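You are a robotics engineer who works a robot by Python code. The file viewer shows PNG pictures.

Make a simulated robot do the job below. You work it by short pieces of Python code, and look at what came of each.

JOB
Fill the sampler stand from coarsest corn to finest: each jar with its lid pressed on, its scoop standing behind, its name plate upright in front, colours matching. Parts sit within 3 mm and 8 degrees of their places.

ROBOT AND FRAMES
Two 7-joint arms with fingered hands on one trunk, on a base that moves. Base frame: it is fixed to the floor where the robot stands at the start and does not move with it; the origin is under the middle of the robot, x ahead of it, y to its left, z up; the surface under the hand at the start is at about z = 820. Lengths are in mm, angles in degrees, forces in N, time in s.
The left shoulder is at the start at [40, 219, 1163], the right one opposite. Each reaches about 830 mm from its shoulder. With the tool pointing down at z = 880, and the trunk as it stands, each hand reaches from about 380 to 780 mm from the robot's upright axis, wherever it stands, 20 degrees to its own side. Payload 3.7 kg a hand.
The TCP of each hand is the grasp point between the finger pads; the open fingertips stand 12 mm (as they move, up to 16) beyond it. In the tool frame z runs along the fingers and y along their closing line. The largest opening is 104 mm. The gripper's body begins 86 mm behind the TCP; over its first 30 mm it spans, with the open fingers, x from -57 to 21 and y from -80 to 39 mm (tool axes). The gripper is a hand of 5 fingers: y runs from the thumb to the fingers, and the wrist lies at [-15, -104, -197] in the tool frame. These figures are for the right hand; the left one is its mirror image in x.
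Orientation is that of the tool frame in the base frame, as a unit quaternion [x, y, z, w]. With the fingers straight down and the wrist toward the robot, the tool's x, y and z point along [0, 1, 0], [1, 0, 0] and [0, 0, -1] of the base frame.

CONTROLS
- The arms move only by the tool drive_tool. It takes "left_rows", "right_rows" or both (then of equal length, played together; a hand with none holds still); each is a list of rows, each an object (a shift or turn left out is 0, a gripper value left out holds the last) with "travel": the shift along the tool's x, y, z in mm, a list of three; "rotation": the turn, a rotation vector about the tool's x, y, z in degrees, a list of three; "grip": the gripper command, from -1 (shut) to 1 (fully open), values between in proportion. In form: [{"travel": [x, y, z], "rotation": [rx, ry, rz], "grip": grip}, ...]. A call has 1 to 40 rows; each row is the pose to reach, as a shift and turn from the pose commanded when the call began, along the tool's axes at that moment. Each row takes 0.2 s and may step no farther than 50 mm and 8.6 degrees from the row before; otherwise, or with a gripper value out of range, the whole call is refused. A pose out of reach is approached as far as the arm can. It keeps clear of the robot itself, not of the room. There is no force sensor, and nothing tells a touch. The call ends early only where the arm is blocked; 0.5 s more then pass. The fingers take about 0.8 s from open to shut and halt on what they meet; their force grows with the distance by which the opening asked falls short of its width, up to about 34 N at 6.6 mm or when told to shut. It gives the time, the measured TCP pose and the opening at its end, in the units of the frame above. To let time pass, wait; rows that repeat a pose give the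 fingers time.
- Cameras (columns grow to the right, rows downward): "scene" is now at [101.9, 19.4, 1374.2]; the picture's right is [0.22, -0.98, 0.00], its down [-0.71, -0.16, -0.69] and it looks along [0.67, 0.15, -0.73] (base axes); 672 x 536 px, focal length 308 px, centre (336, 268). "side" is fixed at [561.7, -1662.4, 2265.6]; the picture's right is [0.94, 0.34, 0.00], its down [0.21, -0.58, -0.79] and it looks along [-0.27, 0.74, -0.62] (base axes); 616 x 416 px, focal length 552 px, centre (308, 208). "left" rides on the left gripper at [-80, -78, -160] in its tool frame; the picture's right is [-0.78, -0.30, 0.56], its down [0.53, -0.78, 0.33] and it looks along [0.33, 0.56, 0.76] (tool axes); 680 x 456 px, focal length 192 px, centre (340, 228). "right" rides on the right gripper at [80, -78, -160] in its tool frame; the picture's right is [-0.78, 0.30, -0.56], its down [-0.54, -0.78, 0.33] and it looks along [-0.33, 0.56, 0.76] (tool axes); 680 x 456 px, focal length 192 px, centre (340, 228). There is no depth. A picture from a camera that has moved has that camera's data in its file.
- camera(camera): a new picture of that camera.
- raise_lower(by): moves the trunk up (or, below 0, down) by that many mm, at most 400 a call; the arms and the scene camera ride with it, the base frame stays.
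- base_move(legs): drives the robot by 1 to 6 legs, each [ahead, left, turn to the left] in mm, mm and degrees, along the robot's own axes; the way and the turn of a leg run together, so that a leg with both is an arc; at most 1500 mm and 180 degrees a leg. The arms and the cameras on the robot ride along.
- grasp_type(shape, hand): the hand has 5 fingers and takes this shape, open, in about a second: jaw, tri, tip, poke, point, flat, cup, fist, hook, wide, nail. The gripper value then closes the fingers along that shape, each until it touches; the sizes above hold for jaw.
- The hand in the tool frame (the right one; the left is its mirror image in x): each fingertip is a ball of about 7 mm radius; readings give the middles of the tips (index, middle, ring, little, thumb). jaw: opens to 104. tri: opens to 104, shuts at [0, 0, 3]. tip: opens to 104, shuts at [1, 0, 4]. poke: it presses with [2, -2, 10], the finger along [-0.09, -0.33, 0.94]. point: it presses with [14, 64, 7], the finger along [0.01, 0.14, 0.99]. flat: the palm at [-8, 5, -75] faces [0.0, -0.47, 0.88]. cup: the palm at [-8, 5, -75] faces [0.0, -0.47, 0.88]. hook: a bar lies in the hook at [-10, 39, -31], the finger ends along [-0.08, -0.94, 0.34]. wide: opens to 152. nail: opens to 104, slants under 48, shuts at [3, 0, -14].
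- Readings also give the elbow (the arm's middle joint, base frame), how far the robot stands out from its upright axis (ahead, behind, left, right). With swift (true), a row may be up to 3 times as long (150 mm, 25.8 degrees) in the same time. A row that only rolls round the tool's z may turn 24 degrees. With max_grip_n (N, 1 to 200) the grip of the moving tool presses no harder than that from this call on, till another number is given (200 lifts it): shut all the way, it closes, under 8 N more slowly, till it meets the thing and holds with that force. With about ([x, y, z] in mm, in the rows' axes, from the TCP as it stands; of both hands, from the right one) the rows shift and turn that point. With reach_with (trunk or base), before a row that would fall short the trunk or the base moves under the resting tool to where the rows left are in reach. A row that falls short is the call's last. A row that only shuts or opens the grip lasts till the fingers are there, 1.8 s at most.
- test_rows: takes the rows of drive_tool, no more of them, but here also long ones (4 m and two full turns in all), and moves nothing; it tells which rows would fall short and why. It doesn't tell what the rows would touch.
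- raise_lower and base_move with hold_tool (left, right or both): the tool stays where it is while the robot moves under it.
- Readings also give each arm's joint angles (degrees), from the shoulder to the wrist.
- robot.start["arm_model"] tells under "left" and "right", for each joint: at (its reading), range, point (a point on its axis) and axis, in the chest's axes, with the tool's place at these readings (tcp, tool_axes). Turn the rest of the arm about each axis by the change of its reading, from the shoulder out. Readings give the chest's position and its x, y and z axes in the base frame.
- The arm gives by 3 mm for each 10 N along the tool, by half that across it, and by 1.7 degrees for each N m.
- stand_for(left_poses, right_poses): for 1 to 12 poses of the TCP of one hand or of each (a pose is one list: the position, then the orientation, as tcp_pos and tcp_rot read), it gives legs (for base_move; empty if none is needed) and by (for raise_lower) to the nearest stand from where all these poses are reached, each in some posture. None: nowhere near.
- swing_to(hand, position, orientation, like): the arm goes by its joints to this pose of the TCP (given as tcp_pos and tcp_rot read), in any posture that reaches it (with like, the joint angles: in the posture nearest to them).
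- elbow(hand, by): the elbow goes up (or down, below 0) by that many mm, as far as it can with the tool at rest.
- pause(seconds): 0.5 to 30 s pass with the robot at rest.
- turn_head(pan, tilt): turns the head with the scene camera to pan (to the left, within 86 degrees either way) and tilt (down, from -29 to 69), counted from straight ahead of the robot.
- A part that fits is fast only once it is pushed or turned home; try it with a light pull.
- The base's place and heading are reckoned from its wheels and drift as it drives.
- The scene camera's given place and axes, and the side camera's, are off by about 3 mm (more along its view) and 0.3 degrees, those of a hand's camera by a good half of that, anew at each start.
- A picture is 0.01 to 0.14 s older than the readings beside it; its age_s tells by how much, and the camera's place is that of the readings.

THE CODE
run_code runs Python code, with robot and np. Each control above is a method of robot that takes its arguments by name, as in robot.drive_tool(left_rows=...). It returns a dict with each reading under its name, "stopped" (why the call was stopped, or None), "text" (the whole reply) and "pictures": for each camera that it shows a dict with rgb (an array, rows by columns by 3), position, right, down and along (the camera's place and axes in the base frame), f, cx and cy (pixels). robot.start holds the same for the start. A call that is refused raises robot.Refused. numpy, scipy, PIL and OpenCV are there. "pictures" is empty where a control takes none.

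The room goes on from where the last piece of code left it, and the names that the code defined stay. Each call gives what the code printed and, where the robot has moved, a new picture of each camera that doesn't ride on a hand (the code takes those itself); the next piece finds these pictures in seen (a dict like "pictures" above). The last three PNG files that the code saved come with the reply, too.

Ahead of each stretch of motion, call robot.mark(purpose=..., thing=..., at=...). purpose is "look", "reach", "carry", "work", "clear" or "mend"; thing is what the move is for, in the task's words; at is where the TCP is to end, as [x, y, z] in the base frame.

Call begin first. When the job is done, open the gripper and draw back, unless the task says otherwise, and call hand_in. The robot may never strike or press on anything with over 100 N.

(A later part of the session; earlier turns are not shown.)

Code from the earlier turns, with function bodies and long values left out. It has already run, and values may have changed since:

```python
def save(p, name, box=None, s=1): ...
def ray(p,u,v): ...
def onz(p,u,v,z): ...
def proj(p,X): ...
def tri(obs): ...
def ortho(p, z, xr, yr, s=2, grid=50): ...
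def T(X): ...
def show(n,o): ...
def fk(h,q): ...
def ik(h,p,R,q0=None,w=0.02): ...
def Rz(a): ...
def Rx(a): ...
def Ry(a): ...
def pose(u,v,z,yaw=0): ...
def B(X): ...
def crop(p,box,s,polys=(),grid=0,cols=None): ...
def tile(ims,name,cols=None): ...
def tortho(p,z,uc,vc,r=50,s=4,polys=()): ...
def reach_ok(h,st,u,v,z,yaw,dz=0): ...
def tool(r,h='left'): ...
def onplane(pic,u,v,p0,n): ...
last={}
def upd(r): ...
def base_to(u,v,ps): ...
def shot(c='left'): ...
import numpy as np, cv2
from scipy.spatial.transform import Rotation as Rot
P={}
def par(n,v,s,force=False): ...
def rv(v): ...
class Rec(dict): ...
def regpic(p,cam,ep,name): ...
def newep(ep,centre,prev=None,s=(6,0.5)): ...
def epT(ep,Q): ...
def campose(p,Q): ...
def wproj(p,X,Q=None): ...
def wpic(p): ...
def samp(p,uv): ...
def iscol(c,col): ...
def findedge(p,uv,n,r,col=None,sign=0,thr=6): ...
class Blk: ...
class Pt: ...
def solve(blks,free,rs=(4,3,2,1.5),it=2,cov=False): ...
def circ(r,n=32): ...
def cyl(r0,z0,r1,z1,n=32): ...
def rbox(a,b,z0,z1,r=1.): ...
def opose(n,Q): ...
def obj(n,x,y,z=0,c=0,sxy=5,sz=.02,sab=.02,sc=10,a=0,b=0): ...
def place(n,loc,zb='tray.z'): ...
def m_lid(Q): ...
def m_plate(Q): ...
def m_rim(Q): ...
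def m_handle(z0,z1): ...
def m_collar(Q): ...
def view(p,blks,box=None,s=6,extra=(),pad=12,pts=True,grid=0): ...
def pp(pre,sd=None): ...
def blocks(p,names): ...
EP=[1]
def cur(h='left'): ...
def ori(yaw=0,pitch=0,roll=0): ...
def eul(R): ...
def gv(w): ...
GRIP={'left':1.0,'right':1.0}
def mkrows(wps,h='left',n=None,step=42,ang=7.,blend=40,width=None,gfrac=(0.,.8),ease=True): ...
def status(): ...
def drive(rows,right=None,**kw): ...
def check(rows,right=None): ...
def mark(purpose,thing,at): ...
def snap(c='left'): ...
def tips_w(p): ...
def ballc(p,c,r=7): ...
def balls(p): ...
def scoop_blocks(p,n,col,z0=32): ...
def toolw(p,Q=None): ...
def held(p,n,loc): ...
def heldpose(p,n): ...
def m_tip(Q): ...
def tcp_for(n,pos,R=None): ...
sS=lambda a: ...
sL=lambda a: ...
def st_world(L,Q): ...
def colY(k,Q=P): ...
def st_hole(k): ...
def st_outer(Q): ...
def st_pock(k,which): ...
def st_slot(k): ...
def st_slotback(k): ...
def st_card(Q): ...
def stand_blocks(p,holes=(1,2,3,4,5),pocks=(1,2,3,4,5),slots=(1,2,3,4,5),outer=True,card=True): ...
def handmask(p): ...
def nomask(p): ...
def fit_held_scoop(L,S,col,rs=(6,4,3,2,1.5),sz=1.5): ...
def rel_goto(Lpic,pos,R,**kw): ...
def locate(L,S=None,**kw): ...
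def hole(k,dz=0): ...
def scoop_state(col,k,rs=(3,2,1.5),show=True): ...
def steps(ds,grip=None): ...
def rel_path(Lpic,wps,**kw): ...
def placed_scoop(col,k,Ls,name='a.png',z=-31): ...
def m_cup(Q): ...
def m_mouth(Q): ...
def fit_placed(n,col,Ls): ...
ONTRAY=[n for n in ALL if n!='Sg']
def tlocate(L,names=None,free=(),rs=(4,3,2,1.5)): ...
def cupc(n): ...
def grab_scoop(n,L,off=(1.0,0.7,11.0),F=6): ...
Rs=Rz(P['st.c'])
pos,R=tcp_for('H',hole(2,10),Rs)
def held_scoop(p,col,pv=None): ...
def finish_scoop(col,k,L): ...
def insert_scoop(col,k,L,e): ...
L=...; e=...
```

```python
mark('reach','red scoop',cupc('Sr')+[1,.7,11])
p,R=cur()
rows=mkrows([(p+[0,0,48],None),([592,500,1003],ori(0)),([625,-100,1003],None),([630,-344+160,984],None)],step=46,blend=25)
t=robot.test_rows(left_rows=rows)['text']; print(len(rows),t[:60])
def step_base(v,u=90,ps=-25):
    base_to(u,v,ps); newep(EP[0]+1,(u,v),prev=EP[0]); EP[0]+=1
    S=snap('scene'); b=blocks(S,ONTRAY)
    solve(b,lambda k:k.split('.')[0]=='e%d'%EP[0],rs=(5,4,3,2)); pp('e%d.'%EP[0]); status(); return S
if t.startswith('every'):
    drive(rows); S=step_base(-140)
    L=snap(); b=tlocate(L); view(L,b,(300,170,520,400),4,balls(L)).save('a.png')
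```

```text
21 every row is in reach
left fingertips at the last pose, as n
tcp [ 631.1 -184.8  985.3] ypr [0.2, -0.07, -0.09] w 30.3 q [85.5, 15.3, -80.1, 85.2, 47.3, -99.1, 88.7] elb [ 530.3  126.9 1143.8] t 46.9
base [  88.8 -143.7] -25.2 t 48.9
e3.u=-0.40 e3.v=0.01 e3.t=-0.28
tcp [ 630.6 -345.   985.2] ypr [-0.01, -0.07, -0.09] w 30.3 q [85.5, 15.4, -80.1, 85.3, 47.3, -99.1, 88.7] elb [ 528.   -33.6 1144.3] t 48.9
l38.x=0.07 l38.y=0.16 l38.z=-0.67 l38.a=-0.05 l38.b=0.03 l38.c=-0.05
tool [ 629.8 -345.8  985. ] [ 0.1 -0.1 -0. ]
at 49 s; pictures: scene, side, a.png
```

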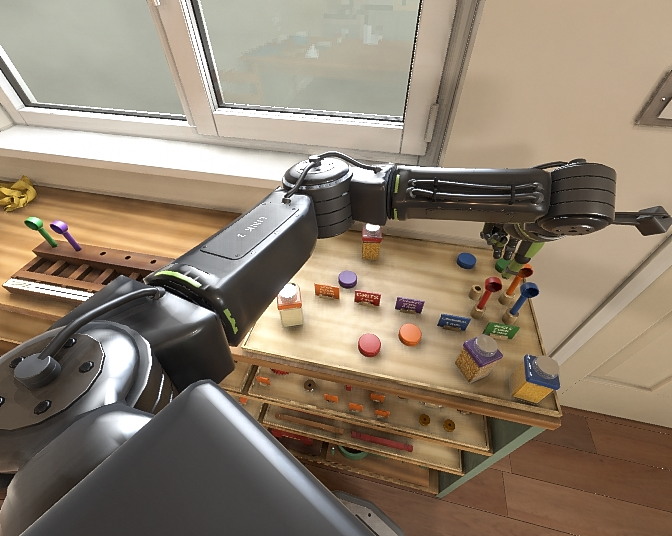

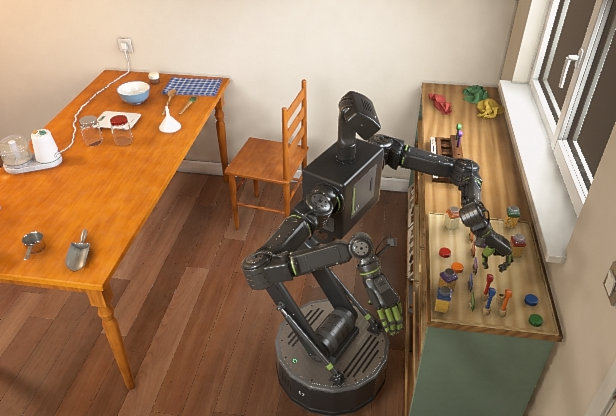

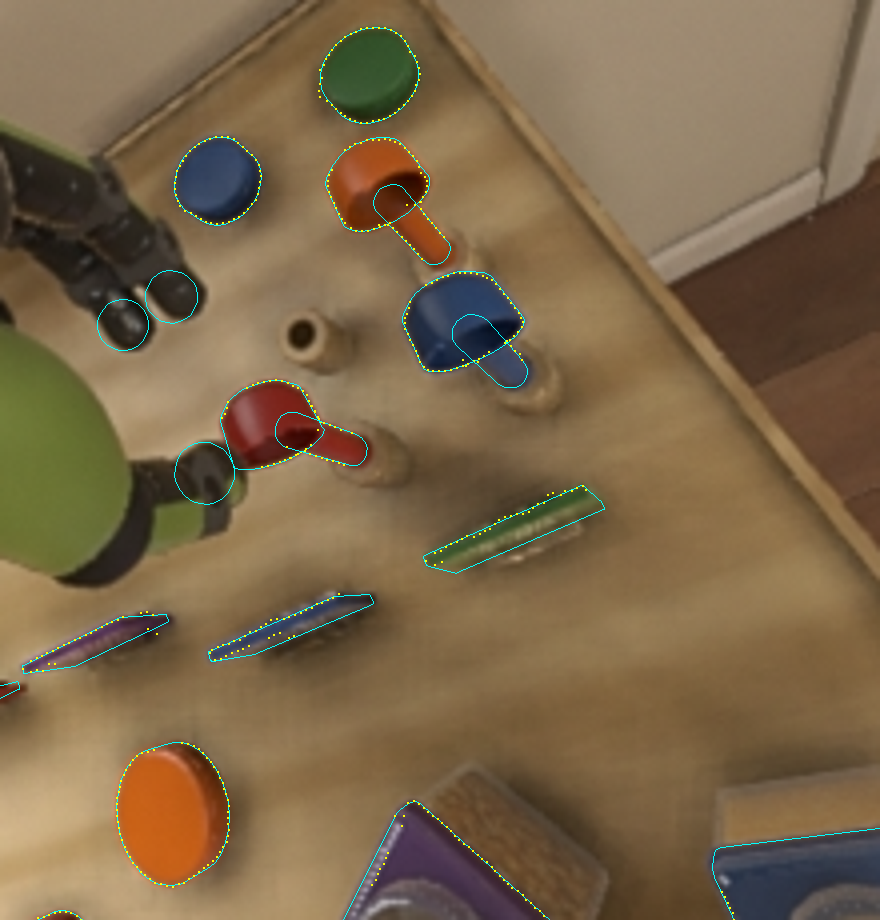

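```python
NAME=dict(g='green',p='purple',r='red',b='blue',o='orange')
def fetch_scoop(col,k,L,via):
    res=grab_scoop('S'+col,L)
    if not res: return L,None
    mark('carry',NAME[col]+' scoop',hole(k,82))
    drive(mkrows([(cur()[0]+[0,0,50],None)],n=4))
    L=snap(); tlocate(L); b,ims=fit_held_scoop(L,None,col,rs=(4,3,2,1.5),sz=.7)
    tile([view(q,[],(318,235,400,305),4,balls(q)) for q in res]+ims,'c.png')
    if abs(P['H.a'])>7 or abs(P['H.b'])>8 or last['left_gripper_width']<8: print('BAD HOLD'); return L,None
    pos,R=tcp_for('H',hole(k,10),Rz(P['st.c']))
    rows=rel_path(L,[(v,toolw(L)[1]) for v in via]+[(pos+[0,-30,16],R),(pos,R)],step=46,blend=30)
    drive(rows)
    return scoop_state(col,k,rs=(6,4,3,2,1.5))
L,e=fetch_scoop('r',3,L,[[628,-300,1014],[622,60,1014]])
```

```text
tcp [ 628.7 -342.6  939.8] ypr [0.56, 0.09, -0.07] w 30.3 q [80.9, 15.6, -82.1, 85.4, 43.5, -96.3, 90.9] elb [ 523.9  -30.8 1116.3] t 50.2
l39.x=0.32 l39.y=0.55 l39.z=0.77 l39.a=-0.09 l39.b=-0.19 l39.c=-0.04
Sr.x=629.60 Sr.y=-344.15 Sr.z=-0.00 Sr.a=0.02 Sr.b=-0.35 Sr.c=2.71
tool [ 629.  -342.9  939.2] [ 0.6 -0.1  0.1]
err [ 1.  -0.6 -0.4]
tcp [ 630.8 -343.7  938.6] ypr [0.56, 0.09, -0.07] w 13.5 q [80.8, 15.6, -82.1, 85.0, 43.5, -96.1, 90.7] elb [ 525.5  -32.6 1119.1] t 51.5
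[[-8.2, 12.9, 3.3], [8.8, 14.6, 4.3], [25.4, -6.0, -58.0], [36.2, -8.5, -64.2], [0.5, -14.5, 3.8]]
l40.x=1.05 l40.y=0.93 l40.z=0.86 l40.a=0.05 l40.b=-0.08 l40.c=-0.12
tool [ 630.5 -343.3  938.4] [ 0.6 -0.1  0.1]
H.x=-1.51 H.y=-0.85 H.z=-112.28 H.a=0.00 H.b=0.00 H.c=0.00
tcp [ 630.4 -343.3  988.1] ypr [0.56, 0.09, -0.07] w 12.4 q [86.0, 15.5, -80.0, 85.4, 47.9, -99.7, 88.8] elb [ 525.9  -32.9 1142.3] t 52.7
l41.x=0.25 l41.y=-0.30 l41.z=-0.32 l41.a=0.04 l41.b=0.07 l41.c=-0.13
tool [ 629.8 -342.6  987.4] [ 0.6 -0.  -0. ]
H.x=-2.30(0.33) H.y=-4.80(0.36) H.z=-112.37(0.67) H.a=-2.09(0.26) H.b=1.02(0.27) H.c=-2.06(2.68)
tcp [590.1 529.  990.9] ypr [2.69, -1.06, 2.11] w 11.9 q [91.7, 113.6, -85.2, 55.4, 104.9, -61.4, -35.3] elb [ 246.5  356.2 1166.1] t 57.6
l42.x=-1.17 l42.y=-0.96 l42.z=0.08 l42.a=-0.03 l42.b=0.14 l42.c=0.05
H.x=-3.27(0.34) H.y=-0.89(0.39) H.z=-112.78(0.62) H.a=0.27(0.25) H.b=1.90(0.25) H.c=-15.61(2.03)
tip-hole [1.47, 4.52, 10.82] ypr [-12.9   1.    2.3] [[-9.7, 12.8, 5.2], [9.2, 14.2, 4.1]] [-0.9, -15.0, 3.8]
at 58 s; pictures: scene, side, c.png, a.png
```

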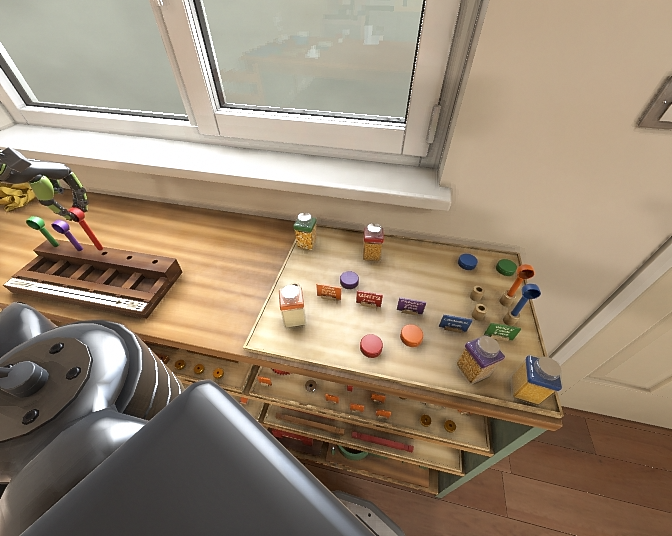

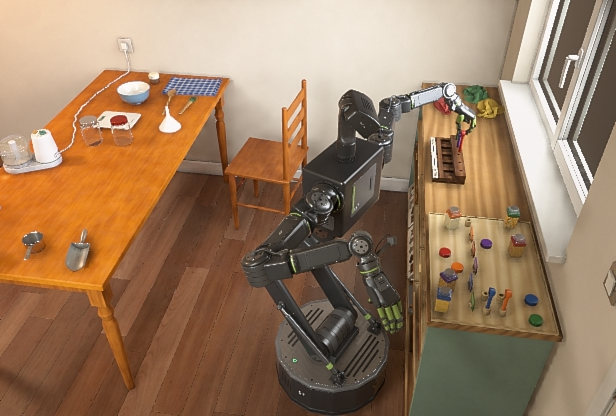

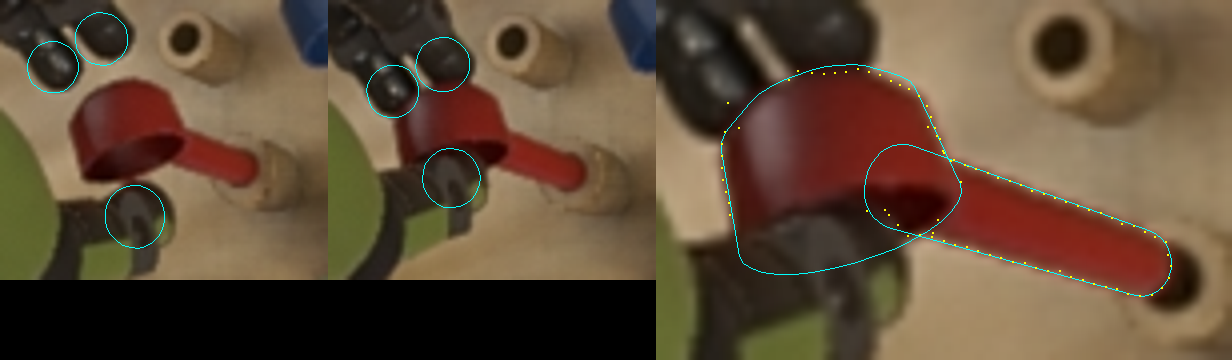

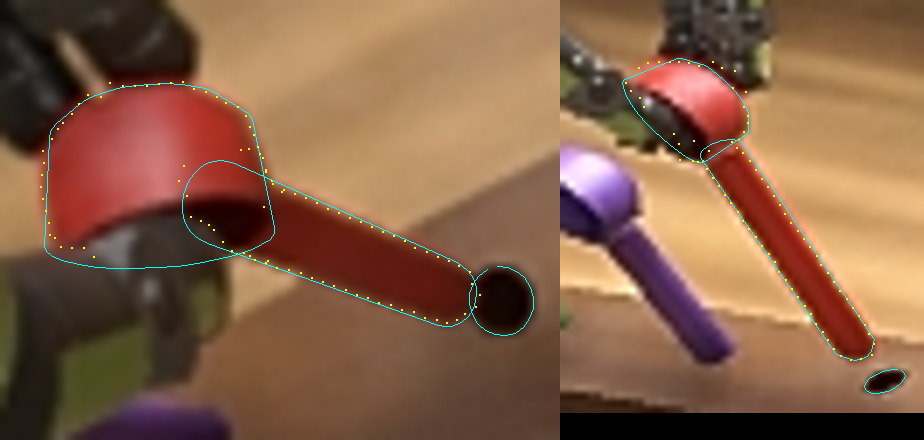

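```python
class CupBlk(Blk):
    def meas(s,r):
        Blk.meas(s,r)
        if len(s.i):
            ok=~((s.i<32)&(s.j<32)); s.i,s.j,s.t,s.n,s.e=s.i[ok],s.j[ok],s.t[ok],s.n[ok],s.e[ok]
def m_mouth2(Q):
    a=np.radians(np.linspace(60,170,11)); c=np.c_[np.full(11,Q['cup.x0']),np.cos(a)*Q['cup.ri'],np.sin(a)*Q['cup.ri']+Q['cup.z']]
    return np.stack([c[:-1],c[1:]],1).reshape(-1,3)
def held_scoop(p,col,pv=None): 
    t=heldpose(p,'H')[0]; deep=max(0,P['sd.z1']-t[2]) if t[1]>300 else 0
    return [CupBlk(pv or p,held(p,'H',m_cup),'hull',col=col,sig=.7),Blk(pv or p,held(p,'H',m_mouth2),'segs',thr=10,sig=.6),Blk(pv or p,held(p,'H',m_handle(deep,85) if deep>2 else m_tip),'hull',col=col)]
P['H.c']=-3
L,e=scoop_state('r',3)
```

```text
l44.x=-1.15 l44.y=-0.96 l44.z=0.08 l44.a=-0.03 l44.b=0.14 l44.c=0.05
H.x=-3.02(0.33) H.y=-0.99(0.40) H.z=-112.46(0.56) H.a=0.02(0.24) H.b=1.57(0.20) H.c=-4.59(1.08)
tip-hole [1.72, 4.42, 11.13] ypr [-1.8  0.7  2. ] [[-9.7, 12.8, 5.2], [9.2, 14.2, 4.1]] [-0.9, -15.0, 3.8]
at 58 s; pictures: a.png
```

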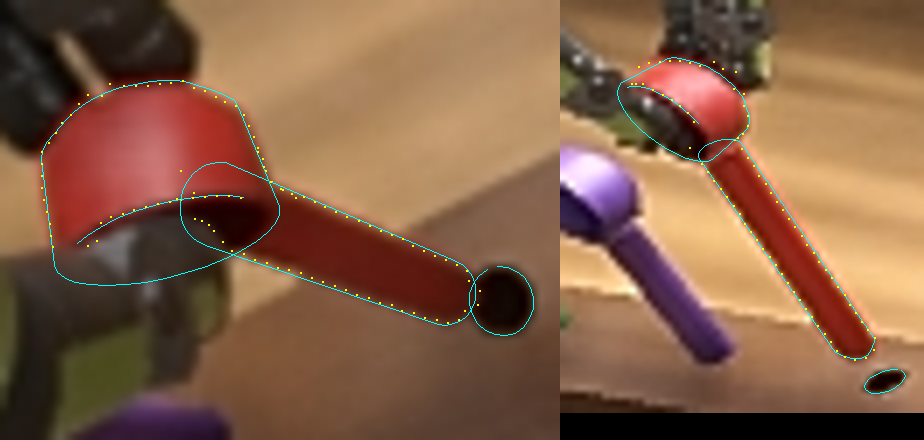

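```python
L,e=insert_scoop('r',3,L,e)
```

```text
tcp [588.1 522.  977.5] ypr [2.85, -1.07, 2.27] w 11.9 q [92.7, 115.0, -88.8, 58.8, 105.3, -58.4, -33.8] elb [ 237.6  353.8 1163.6] t 59.3
l46.x=-1.27 l46.y=0.99 l46.z=-1.35 l46.a=-0.20 l46.b=0.26 l46.c=-0.02
H.x=-3.19(0.34) H.y=1.15(0.36) H.z=-112.17(0.56) H.a=1.28(0.21) H.b=1.63(0.20) H.c=-5.13(1.09)
tip-hole [0.4, -0.45, -3.2] ypr [-2.3  0.9  3.4] [[-9.7, 12.8, 5.2], [8.9, 13.9, 3.3]] [-0.9, -15.0, 3.8]
tcp [585.8 530.3 949.3] ypr [5.79, -1.95, -1.48] w 11.9 q [97.4, 114.1, -95.9, 53.6, 110.0, -56.6, -35.8] elb [ 245.4  352.3 1150.7] t 60.6
l48.x=-1.40 l48.y=-0.62 l48.z=-0.61 l48.a=-0.20 l48.b=0.20 l48.c=0.05
H.x=-2.97(0.36) H.y=-0.37(0.44) H.z=-112.22(0.57) H.a=0.40(0.28) H.b=1.55(0.24) H.c=-5.14(1.13)
tip-hole [-0.8, -1.01, -31.23] ypr [ 0.7 -0.  -1.3] [[-9.7, 12.8, 5.2], [8.9, 13.9, 3.3]] [-0.9, -15.0, 3.8]
tcp [586.4 530.5 947.5] ypr [5.88, -1.95, -1.48] w 32.3 q [97.4, 114.1, -96.1, 53.6, 110.0, -56.5, -35.8] elb [ 242.4  355.7 1147.2] t 62.1
l50.x=-1.23 l50.y=-1.53 l50.z=-0.61 l50.a=-0.15 l50.b=0.23 l50.c=0.01
Sr.x=586.63(0.39) Sr.y=527.41(0.47) Sr.z=10.63(0.46) Sr.a=0.31(0.31) Sr.b=0.59(0.24) Sr.c=1.51(0.63)
depth 31.6
at 62 s; pictures: scene, side, a.png, b.png
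```

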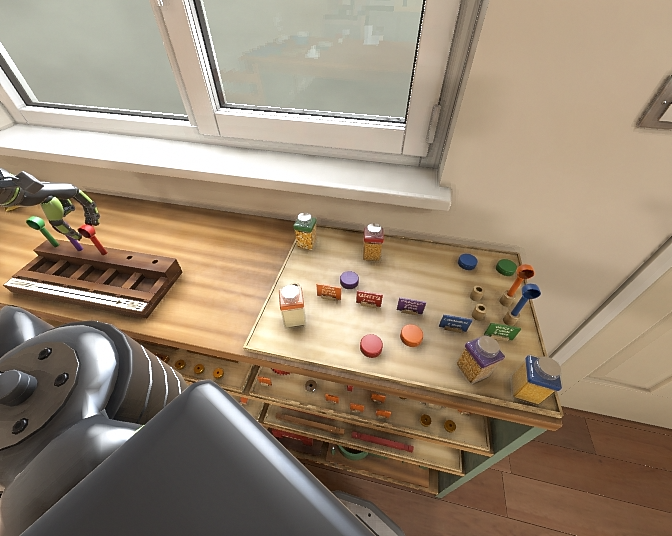

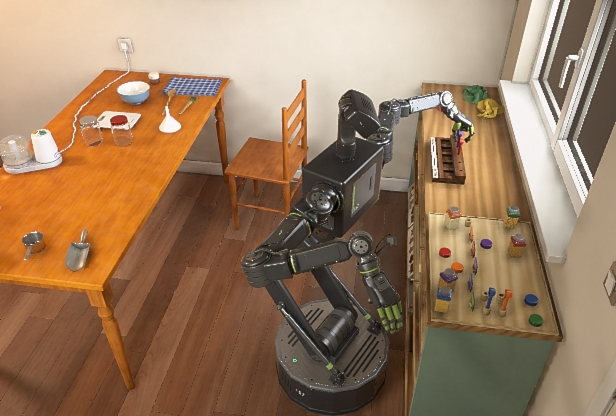

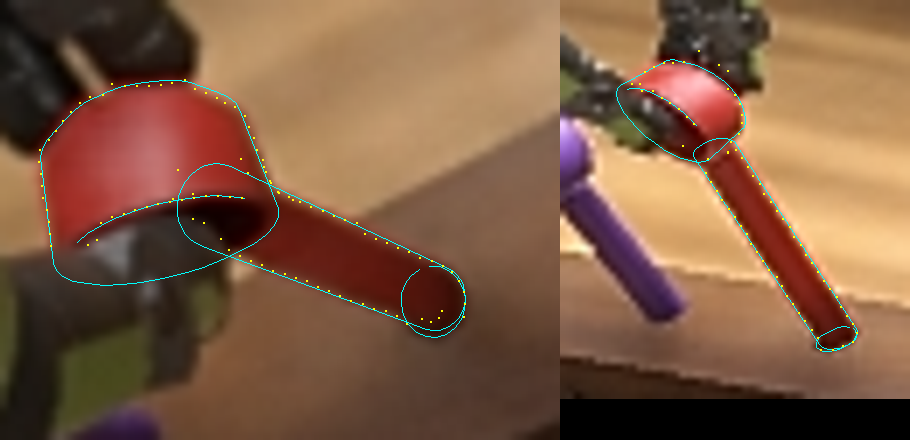

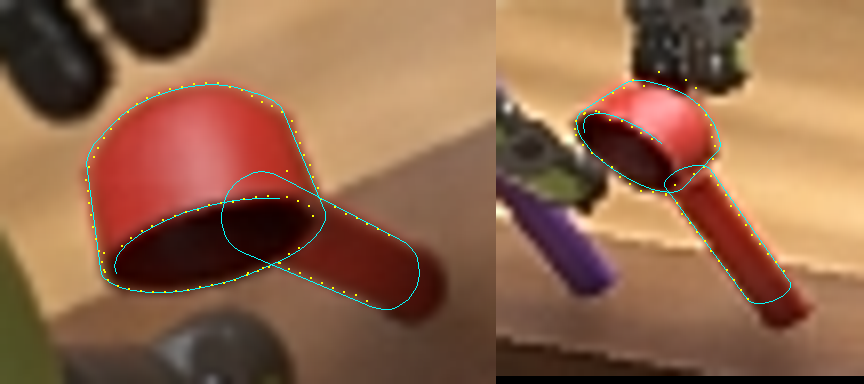

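```python
CMD={}
def drive(rows,right=None,**kw):
    a=dict(left_rows=rows,**kw)
    if right: a['right_rows']=right
    if CMD.get('ep')!=EP[0]: CMD.update(ep=EP[0],p=cur()[0],R=cur()[1])
    r=upd(robot.drive_tool(**a))
    for x in rows:
        if 'grip' in x: GRIP['left']=x['grip']
    x=rows[-1]; CMD['p']=CMD['p']+CMD['R']@np.array(x.get('travel',[0,0,0]),float); CMD['R']=CMD['R']@rv(x.get('rotation',[0,0,0]))
    if r.get('stopped'): print(r['text'][:400]); CMD['ep']=None
    p,R=cur(); print('tcp',p,'ypr',eul(R).round(1).tolist(),'-cmd',p-CMD['p'],np.degrees(Rot.from_matrix(R@CMD['R'].T).as_rotvec()),'w',last['left_gripper_width'],'q',np.round(last['left_joint angles']).astype(int).tolist(),'t',last['clock']); return r
def to_scoop(col):
    c=cupc('S'+col); mark('reach',NAME[col]+' scoop',c+[1,.7,11])
    p,R=cur()
    rows=mkrows([(p+[0,0,48],None),(p+[5,-90,54],ori(0)),([c[0],c[1]+70,1000],None),([c[0]+1,c[1],982],None)],step=46,blend=25)
    t=robot.test_rows(left_rows=rows)['text']
    if not t.startswith('every'): print(t); return
    drive(rows); L=snap(); b=tlocate(L); view(L,b,(300,200,460,330),4,balls(L)).save('a.png'); return L
L=to_scoop('b')
```

```text
tcp [ 627.2 -410.9  977.9] ypr [-0.2, 0.1, 0.3] -cmd [-3.  -2.7 -4.1] [ 0.3  0.1 -0.2] w 32.0 q [85, 3, -80, 69, 45, -96, 86] t 68.0
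l52.x=0.67 l52.y=1.40 l52.z=-0.03 l52.a=-0.03 l52.b=-0.05 l52.c=-0.09
tool [ 626.5 -409.8  977.4] [-0.1  0.1  0.3]
at 68 s; pictures: scene, side, a.png
```

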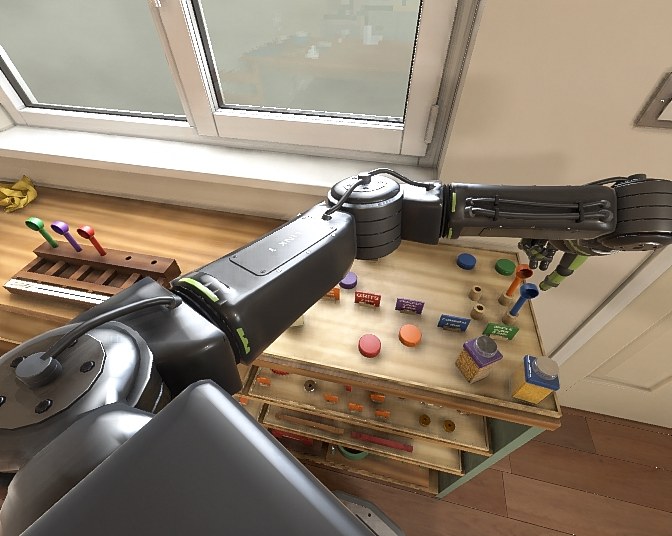

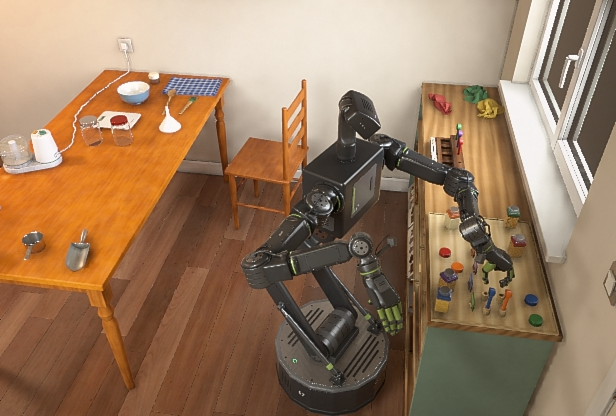

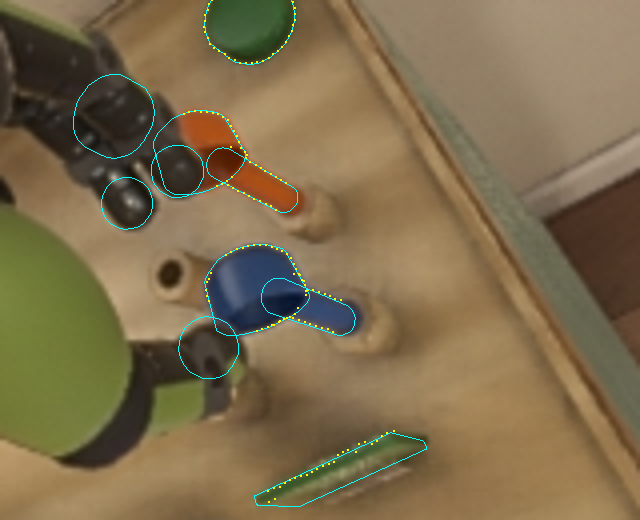

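```python
L,e=fetch_scoop('b',4,L,[[626,-360,1014],[622,60,1014]])
```

```text
tcp [ 630.5 -406.3  939.6] ypr [-0.2, 0.2, 0.3] -cmd [-3.5 -0.3 -3.8] [ 0.6  0.3 -0.1] w 32.0 q [83, 4, -83, 69, 44, -92, 87] t 69.1
l53.x=-0.34 l53.y=0.24 l53.z=0.11 l53.a=0.10 l53.b=-0.11 l53.c=-0.08
Sb.x=628.79 Sb.y=-408.51 Sb.z=0.00 Sb.a=-0.18 Sb.b=0.02 Sb.c=-1.09
tool [ 630.1 -405.8  939.6] [-0.1  0.   0.3]
err [-0.3 -1.7 -0.8]
tcp [ 631.  -408.   938.6] ypr [-0.2, 0.2, 0.4] -cmd [-2.8 -0.3 -4. ] [ 0.7  0.3 -0.1] w 13.9 q [83, 3, -83, 68, 44, -92, 87] t 70.8
[[-9.3, 13.3, 3.3], [9.6, 13.0, 3.6], [25.1, -7.0, -60.1], [34.3, -7.5, -66.1], [-0.4, -14.7, 2.2]]
l54.x=0.18 l54.y=-0.20 l54.z=-0.71 l54.a=0.04 l54.b=-0.04 l54.c=-0.08
tool [ 631.  -408.   938.6] [-0.1  0.1  0.3]
H.x=-2.15 H.y=-0.19 H.z=-112.44 H.a=0.00 H.b=0.00 H.c=0.00
tcp [ 630.3 -407.   988.6] ypr [-0.2, 0.2, 0.3] -cmd [-3.2  0.1 -4. ] [ 0.6  0.3 -0.1] w 11.9 q [87, 3, -80, 68, 46, -96, 84] t 72.1
l55.x=0.25 l55.y=0.94 l55.z=0.18 l55.a=0.02 l55.b=-0.00 l55.c=-0.09
tool [ 630.9 -407.3  988.4] [-0.2  0.2  0.3]
H.x=-1.41(0.36) H.y=-2.48(0.39) H.z=-112.52(0.64) H.a=-1.11(0.25) H.b=0.58(0.21) H.c=-2.92(1.16)
tcp [589.2 460.6 987.4] ypr [3.6, -0.7, 1.1] -cmd [-0.1  0.8  0.8] [ 0.5  0.  -0.1] w 11.8 q [86, 120, -85, 77, 101, -56, -18] t 77.5
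l56.x=-0.11 l56.y=-0.03 l56.z=-0.16 l56.a=-0.07 l56.b=0.05 l56.c=0.11
H.x=-2.08(0.31) H.y=-3.45(0.36) H.z=-112.68(0.57) H.a=-1.69(0.22) H.b=1.22(0.19) H.c=-1.90(1.09)
tip-hole [0.21, -0.04, 7.03] ypr [ 1.7  0.5 -0.7] [[-9.3, 13.3, 3.3], [9.6, 13.0, 3.6]] [-0.4, -14.7, 2.2]
at 78 s; pictures: scene, side, c.png, a.png
```

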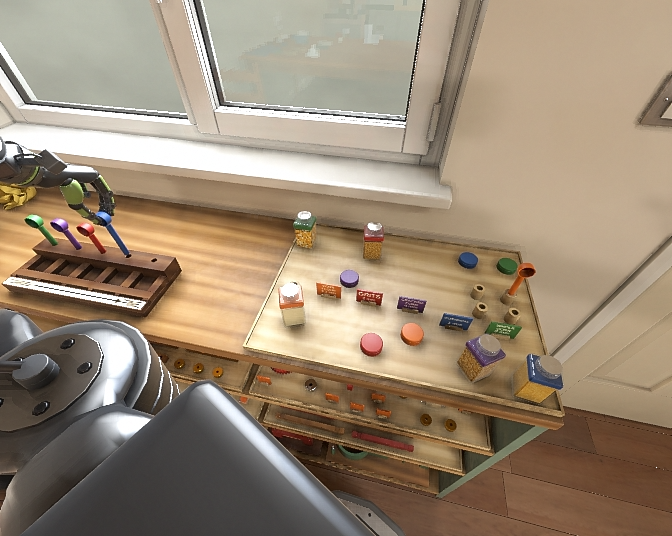

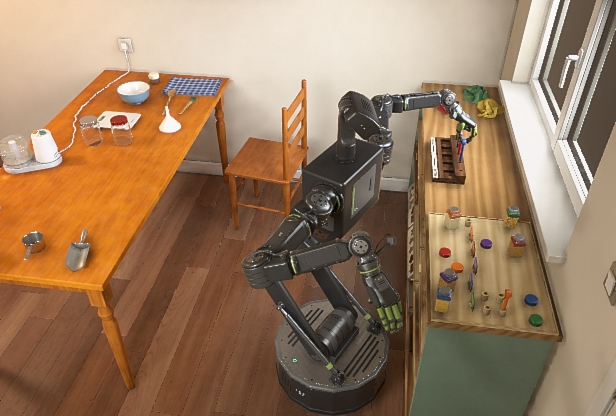

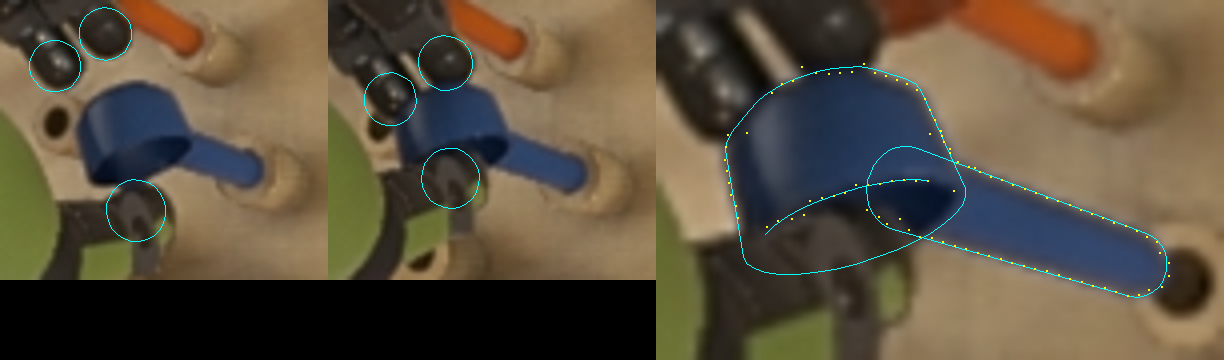

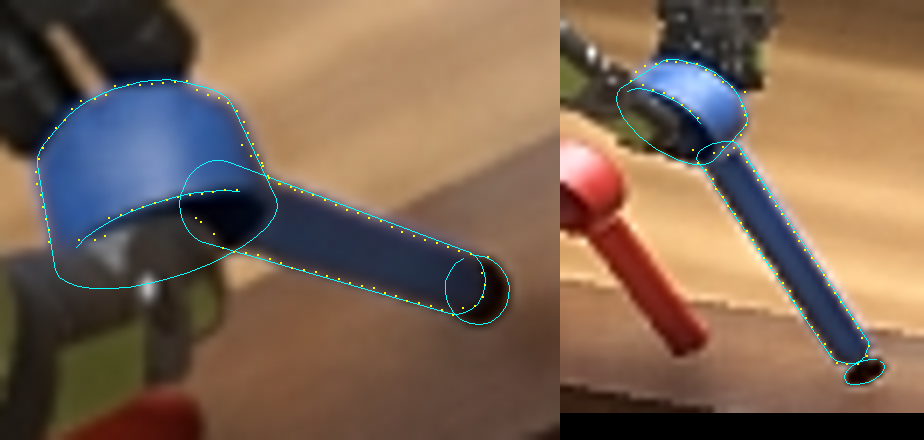

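```python
def finish_scoop(col,k,L,depth=None):
    Rt=Rz(P['st.c']); depth=DEPTH
    drive(rel_path(L,[tcp_for('H',hole(k,-12),Rt),tcp_for('H',hole(k,-depth),Rt)],n=4,blend=3,ease=False))
    L,e=scoop_state(col,k,show=False)
    if e[2]>-26: print('NOT DOWN'); return L,e
    mark('clear',NAME[col]+' scoop',cur()[0]+[0,0,45])
    drive([dict(grip=gv(32))])
    L=snap(); S=snap('scene'); locate(L,S); n='S'+col; h=hole(k)
    obj(n,h[0],h[1],10.6,c=P['st.c'],sxy=.6,sz=4,sab=1.5,sc=6); Ln=nomask(L)
    b=fit_placed(n,col,[Ln,S]); print('depth',round(P['sd.z1']-P['tray.z']-P[n+'.z'],1))
    tile([view(q,b,None,8,pad=10) for q in (Ln,S)],'b.png'); return L,None
DEPTH=29
L,e=insert_scoop('b',4,L,e-[0,.5,0])
```

```text
tcp [590.3 460.8 975.3] ypr [3.6, -0.7, 1.1] -cmd [1.1 0.6 0.3] [ 0.5  0.  -0.1] w 11.8 q [87, 120, -87, 77, 101, -54, -18] t 78.4
l58.x=-0.35 l58.y=-1.23 l58.z=0.25 l58.a=0.00 l58.b=0.15 l58.c=-0.10
H.x=-2.45(0.30) H.y=-4.10(0.35) H.z=-112.59(0.58) H.a=-2.00(0.22) H.b=1.34(0.18) H.c=-1.68(1.07)
tip-hole [-0.57, -0.66, -5.61] ypr [ 1.9  0.8 -1.1] [[-9.3, 13.3, 3.3], [9.6, 13.0, 3.6]] [-0.4, -14.7, 2.2]
tcp [588.2 458.4 951.3] ypr [2.3, -1.5, 1.9] -cmd [ 0.  -0.2 -0.4] [ 0.3  0.  -0.2] w 11.9 q [89, 121, -92, 79, 102, -49, -20] t 79.7
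l60.x=-1.58 l60.y=-0.99 l60.z=-0.97 l60.a=-0.08 l60.b=0.22 l60.c=0.05
H.x=-3.15(0.39) H.y=-2.53(0.43) H.z=-112.79(0.61) H.a=-0.78(0.27) H.b=1.89(0.24) H.c=-2.64(1.09)
tip-hole [-0.08, -0.21, -28.16] ypr [-0.2  0.3  1. ] [[-9.3, 13.3, 3.3], [8.1, 14.0, 3.5]] [-0.2, -15.5, 3.8]
tcp [588.  458.5 951. ] ypr [2.4, -1.7, 1.9] -cmd [-0.2 -0.1 -0.7] [ 0.2 -0.1 -0.1] w 28.5 q [89, 121, -92, 79, 102, -49, -20] t 81.4
l62.x=-1.53 l62.y=-0.98 l62.z=-0.94 l62.a=-0.07 l62.b=0.21 l62.c=0.05
Sb.x=588.21(0.38) Sb.y=459.23(0.47) Sb.z=10.34(0.52) Sb.a=-0.13(0.32) Sb.b=0.27(0.24) Sb.c=0.18(0.62)
depth 31.9
at 81 s; pictures: scene, side, a.png, b.png
```

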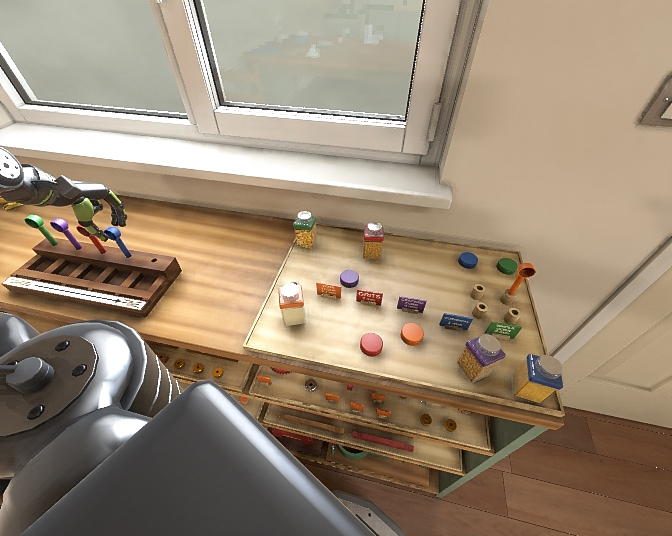

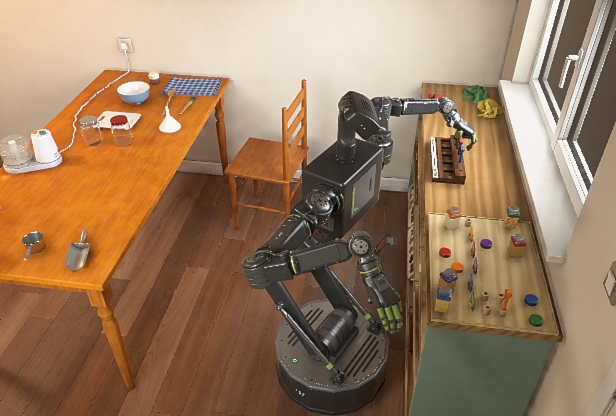

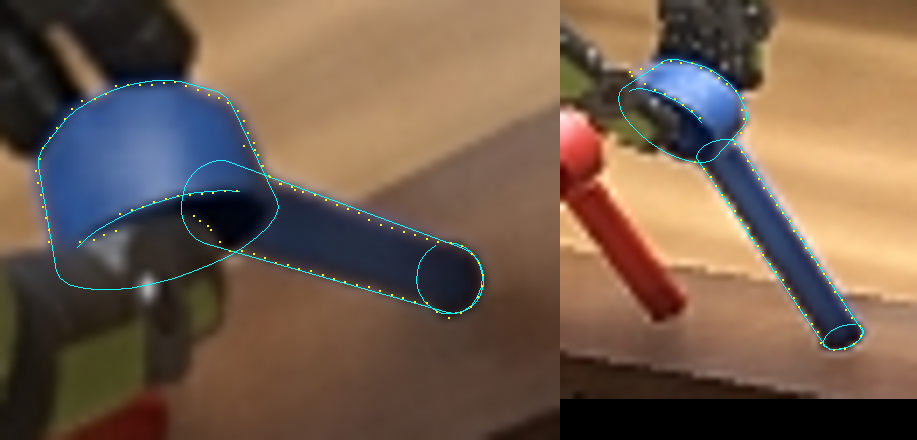

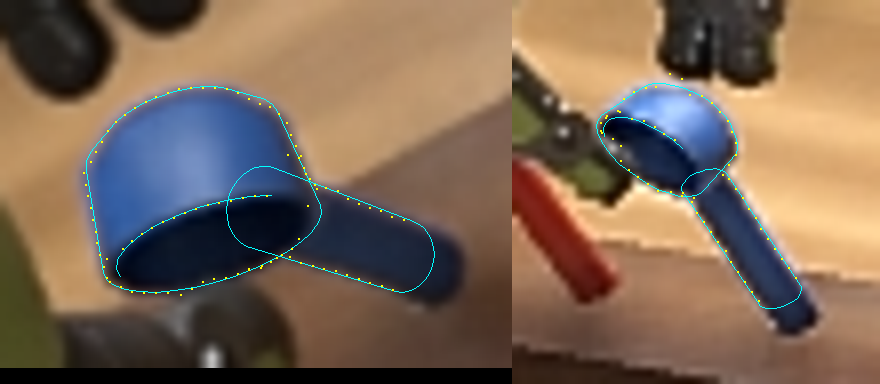

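```python
s_=open('/workdir/movelib.py').read()
s_=s_.replace("if n>=6: w[0]=w[-1]=.3; w[1]=w[-2]=.7","if n>=6: w[0]=w[-1]=.3; w[1]=w[-2]=.7\n            if n>=8: w[-1]=.1; w[-2]=.3; w[-3]=.65")
open('/workdir/movelib.py','w').write(s_)
exec('def mkrows'+s_.split('def mkrows')[1].split('def status')[0])
DEPTH=31.3
L=to_scoop('o')
if L is not None: L,e=fetch_scoop('o',5,L,[[676,-360,1014],[630,60,1014]])
```

```text
tcp [ 679.2 -408.9  982.4] ypr [0.1, 0.3, -0.1] -cmd [-4.3 -1.3 -3.8] [ 0.2  0.1 -0. ] w 28.5 q [86, 1, -78, 56, 43, -90, 77] t 87.4
l64.x=0.32 l64.y=-1.66 l64.z=0.08 l64.a=-0.13 l64.b=-0.04 l64.c=-0.02
tool [ 680.4 -407.8  981.5] [0.2 0.2 0.1]
tcp [ 682.  -406.8  940.5] ypr [0.4, 0.2, -0.1] -cmd [-3.3  0.2 -3. ] [ 0.3  0.4 -0.1] w 28.5 q [83, 2, -81, 55, 43, -86, 79] t 88.6
l65.x=-0.20 l65.y=0.52 l65.z=1.72 l65.a=-0.05 l65.b=-0.16 l65.c=-0.11
So.x=681.33 So.y=-408.30 So.z=0.00 So.a=-0.18 So.b=-0.09 So.c=-2.64
tool [ 683.  -406.5  939.7] [0.6 0.1 0.1]
err [-0.8 -0.8 -0.9]
tcp [ 681.9 -407.8  939.5] ypr [0.6, 0.2, 0.1] -cmd [-2.6  0.  -3. ] [0.4 0.3 0.1] w 16.9 q [83, 1, -81, 55, 43, -86, 79] t 90.0
[[-8.5, 16.2, 4.2], [7.4, 14.6, 3.6], [25.6, -6.7, -60.0], [36.5, -8.0, -65.9], [-0.3, -13.7, 3.4]]
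l66.x=-0.10 l66.y=-0.01 l66.z=1.40 l66.a=-0.08 l66.b=-0.13 l66.c=-0.09
tool [ 682.1 -407.9  938.2] [0.7 0.2 0.1]
H.x=-0.92 H.y=-0.06 H.z=-112.01 H.a=0.00 H.b=0.00 H.c=0.00
tcp [ 681.4 -408.1  988.5] ypr [0.6, 0.2, 0.1] -cmd [-2.7 -0.7 -4. ] [0.4 0.3 0.1] w 16.3 q [87, 1, -78, 55, 45, -90, 76] t 91.4
l67.x=-0.96 l67.y=-0.09 l67.z=1.78 l67.a=-0.06 l67.b=-0.10 l67.c=-0.09
tool [ 681.7 -407.6  987.6] [0.7 0.2 0.2]
H.x=-3.38(0.32) H.y=-0.54(0.34) H.z=-112.14(0.64) H.a=-0.14(0.21) H.b=2.59(0.20) H.c=-0.31(1.20)
tcp [590.1 391.4 989.6] ypr [0.8, -2.7, -0.2] -cmd [-0.3 -0.6  0.6] [ 0.1  0.2 -0. ] w 13.6 q [85, 125, -85, 93, 97, -51, -7] t 96.5
l68.x=-0.98 l68.y=-0.51 l68.z=-0.20 l68.a=-0.02 l68.b=0.09 l68.c=0.04
H.x=-2.82(0.33) H.y=0.72(0.38) H.z=-112.85(0.65) H.a=0.34(0.22) H.b=2.17(0.19) H.c=-0.23(1.05)
tip-hole [2.25, 0.64, 8.59] ypr [ 0.6 -0.4  0.3] [[-8.1, 14.7, 3.5], [9.4, 14.2, 3.6]] [0.1, -14.8, 3.5]
at 96 s; pictures: scene, side, c.png, a.png
```

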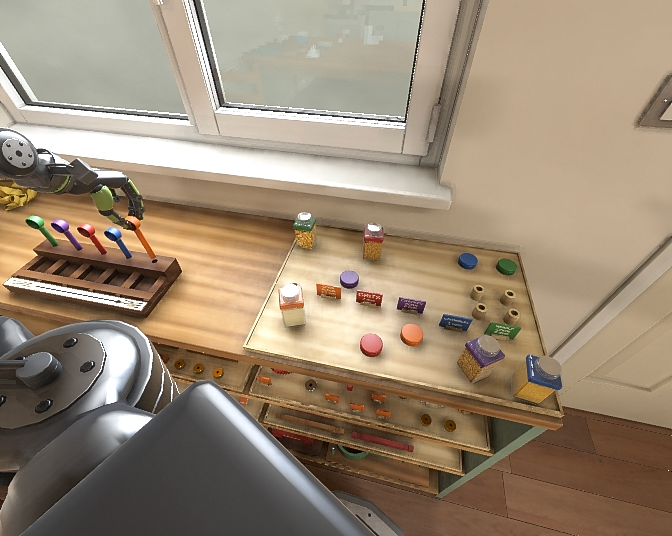

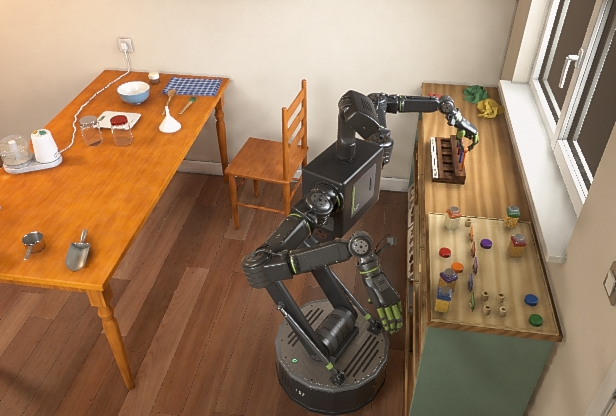

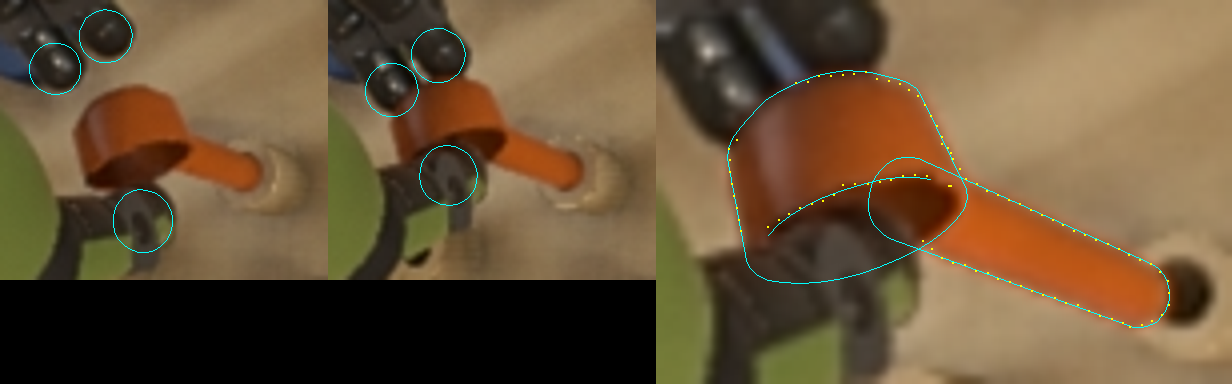

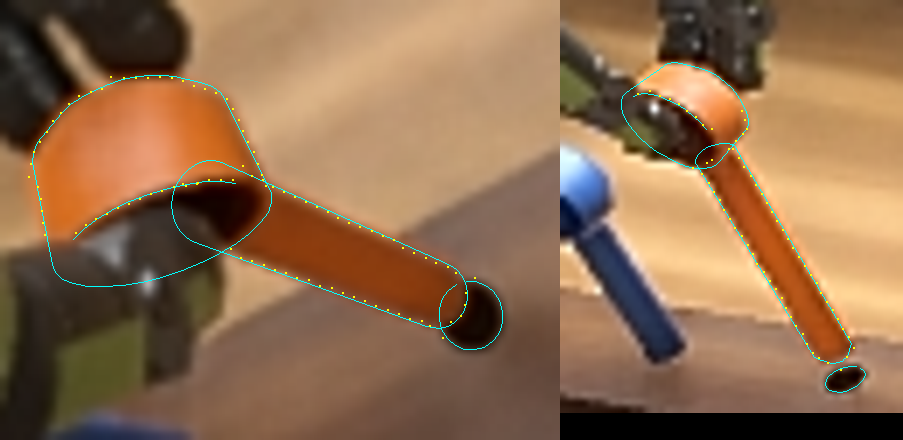

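```python
L,e=insert_scoop('o',5,L,e)
```

```text
tcp [587.3 389.7 980.4] ypr [0.7, -3.0, 0.1] -cmd [-0.9 -1.5  4.5] [ 0.4 -0.1 -0.1] w 13.7 q [85, 125, -88, 94, 97, -49, -7] t 97.5
l70.x=0.03 l70.y=0.94 l70.z=-0.36 l70.a=-0.05 l70.b=0.20 l70.c=0.01
H.x=-2.22(0.34) H.y=2.24(0.38) H.z=-112.29(0.74) H.a=1.01(0.23) H.b=1.97(0.20) H.c=-0.70(1.04)
tip-hole [1.4, 0.83, -0.37] ypr [ 0.1 -0.9  1. ] [[-8.1, 14.7, 3.5], [9.4, 14.2, 3.6]] [0.1, -14.8, 3.5]
NOT IN
at 98 s; pictures: scene, side, a.png
```

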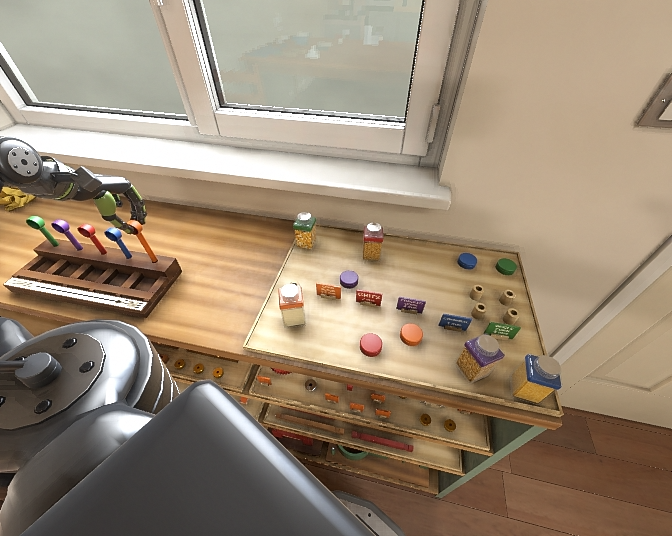

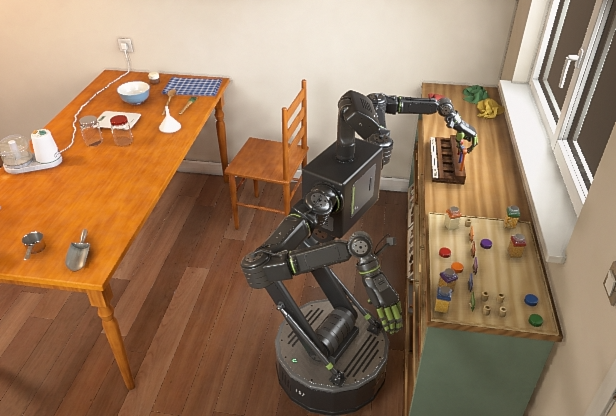

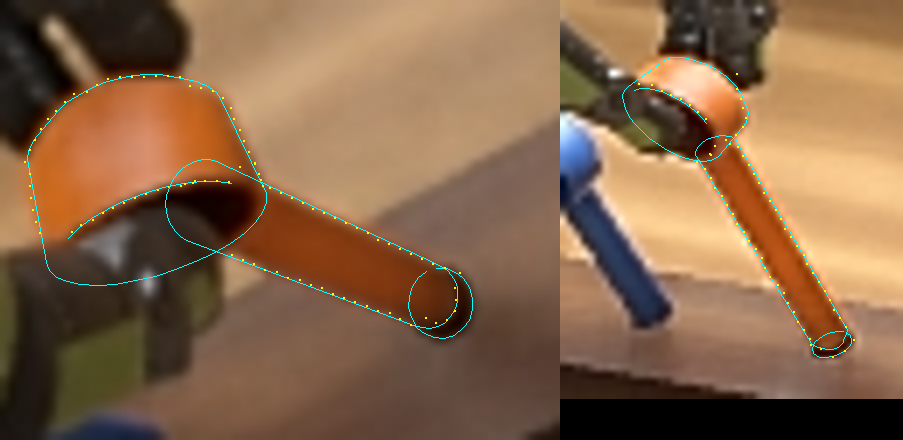

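```python
mark('mend','orange scoop',cur()[0]+[-1,-1,2])
drive(steps([[0,0,4.5],[-1.6,-1.2,6.0]]))
L,e=scoop_state('o',5)
```

```text
tcp [587.1 389.2 979.9] ypr [0.7, -2.8, -0.1] -cmd [ 0.5 -1.  -2. ] [ 0.2  0.2 -0.1] w 13.7 q [85, 125, -87, 94, 97, -49, -7] t 98.1
l72.x=-1.29 l72.y=0.23 l72.z=-0.86 l72.a=-0.06 l72.b=0.10 l72.c=0.05
H.x=-2.68(0.34) H.y=1.62(0.40) H.z=-113.29(0.77) H.a=0.42(0.24) H.b=2.18(0.21) H.c=-2.76(1.04)
tip-hole [0.65, 0.39, -0.17] ypr [-2.  -0.5  0.3] [[-8.2, 14.0, 4.6], [9.3, 14.9, 3.2]] [0.8, -14.1, 1.9]
at 98 s; pictures: scene, side, a.png
```

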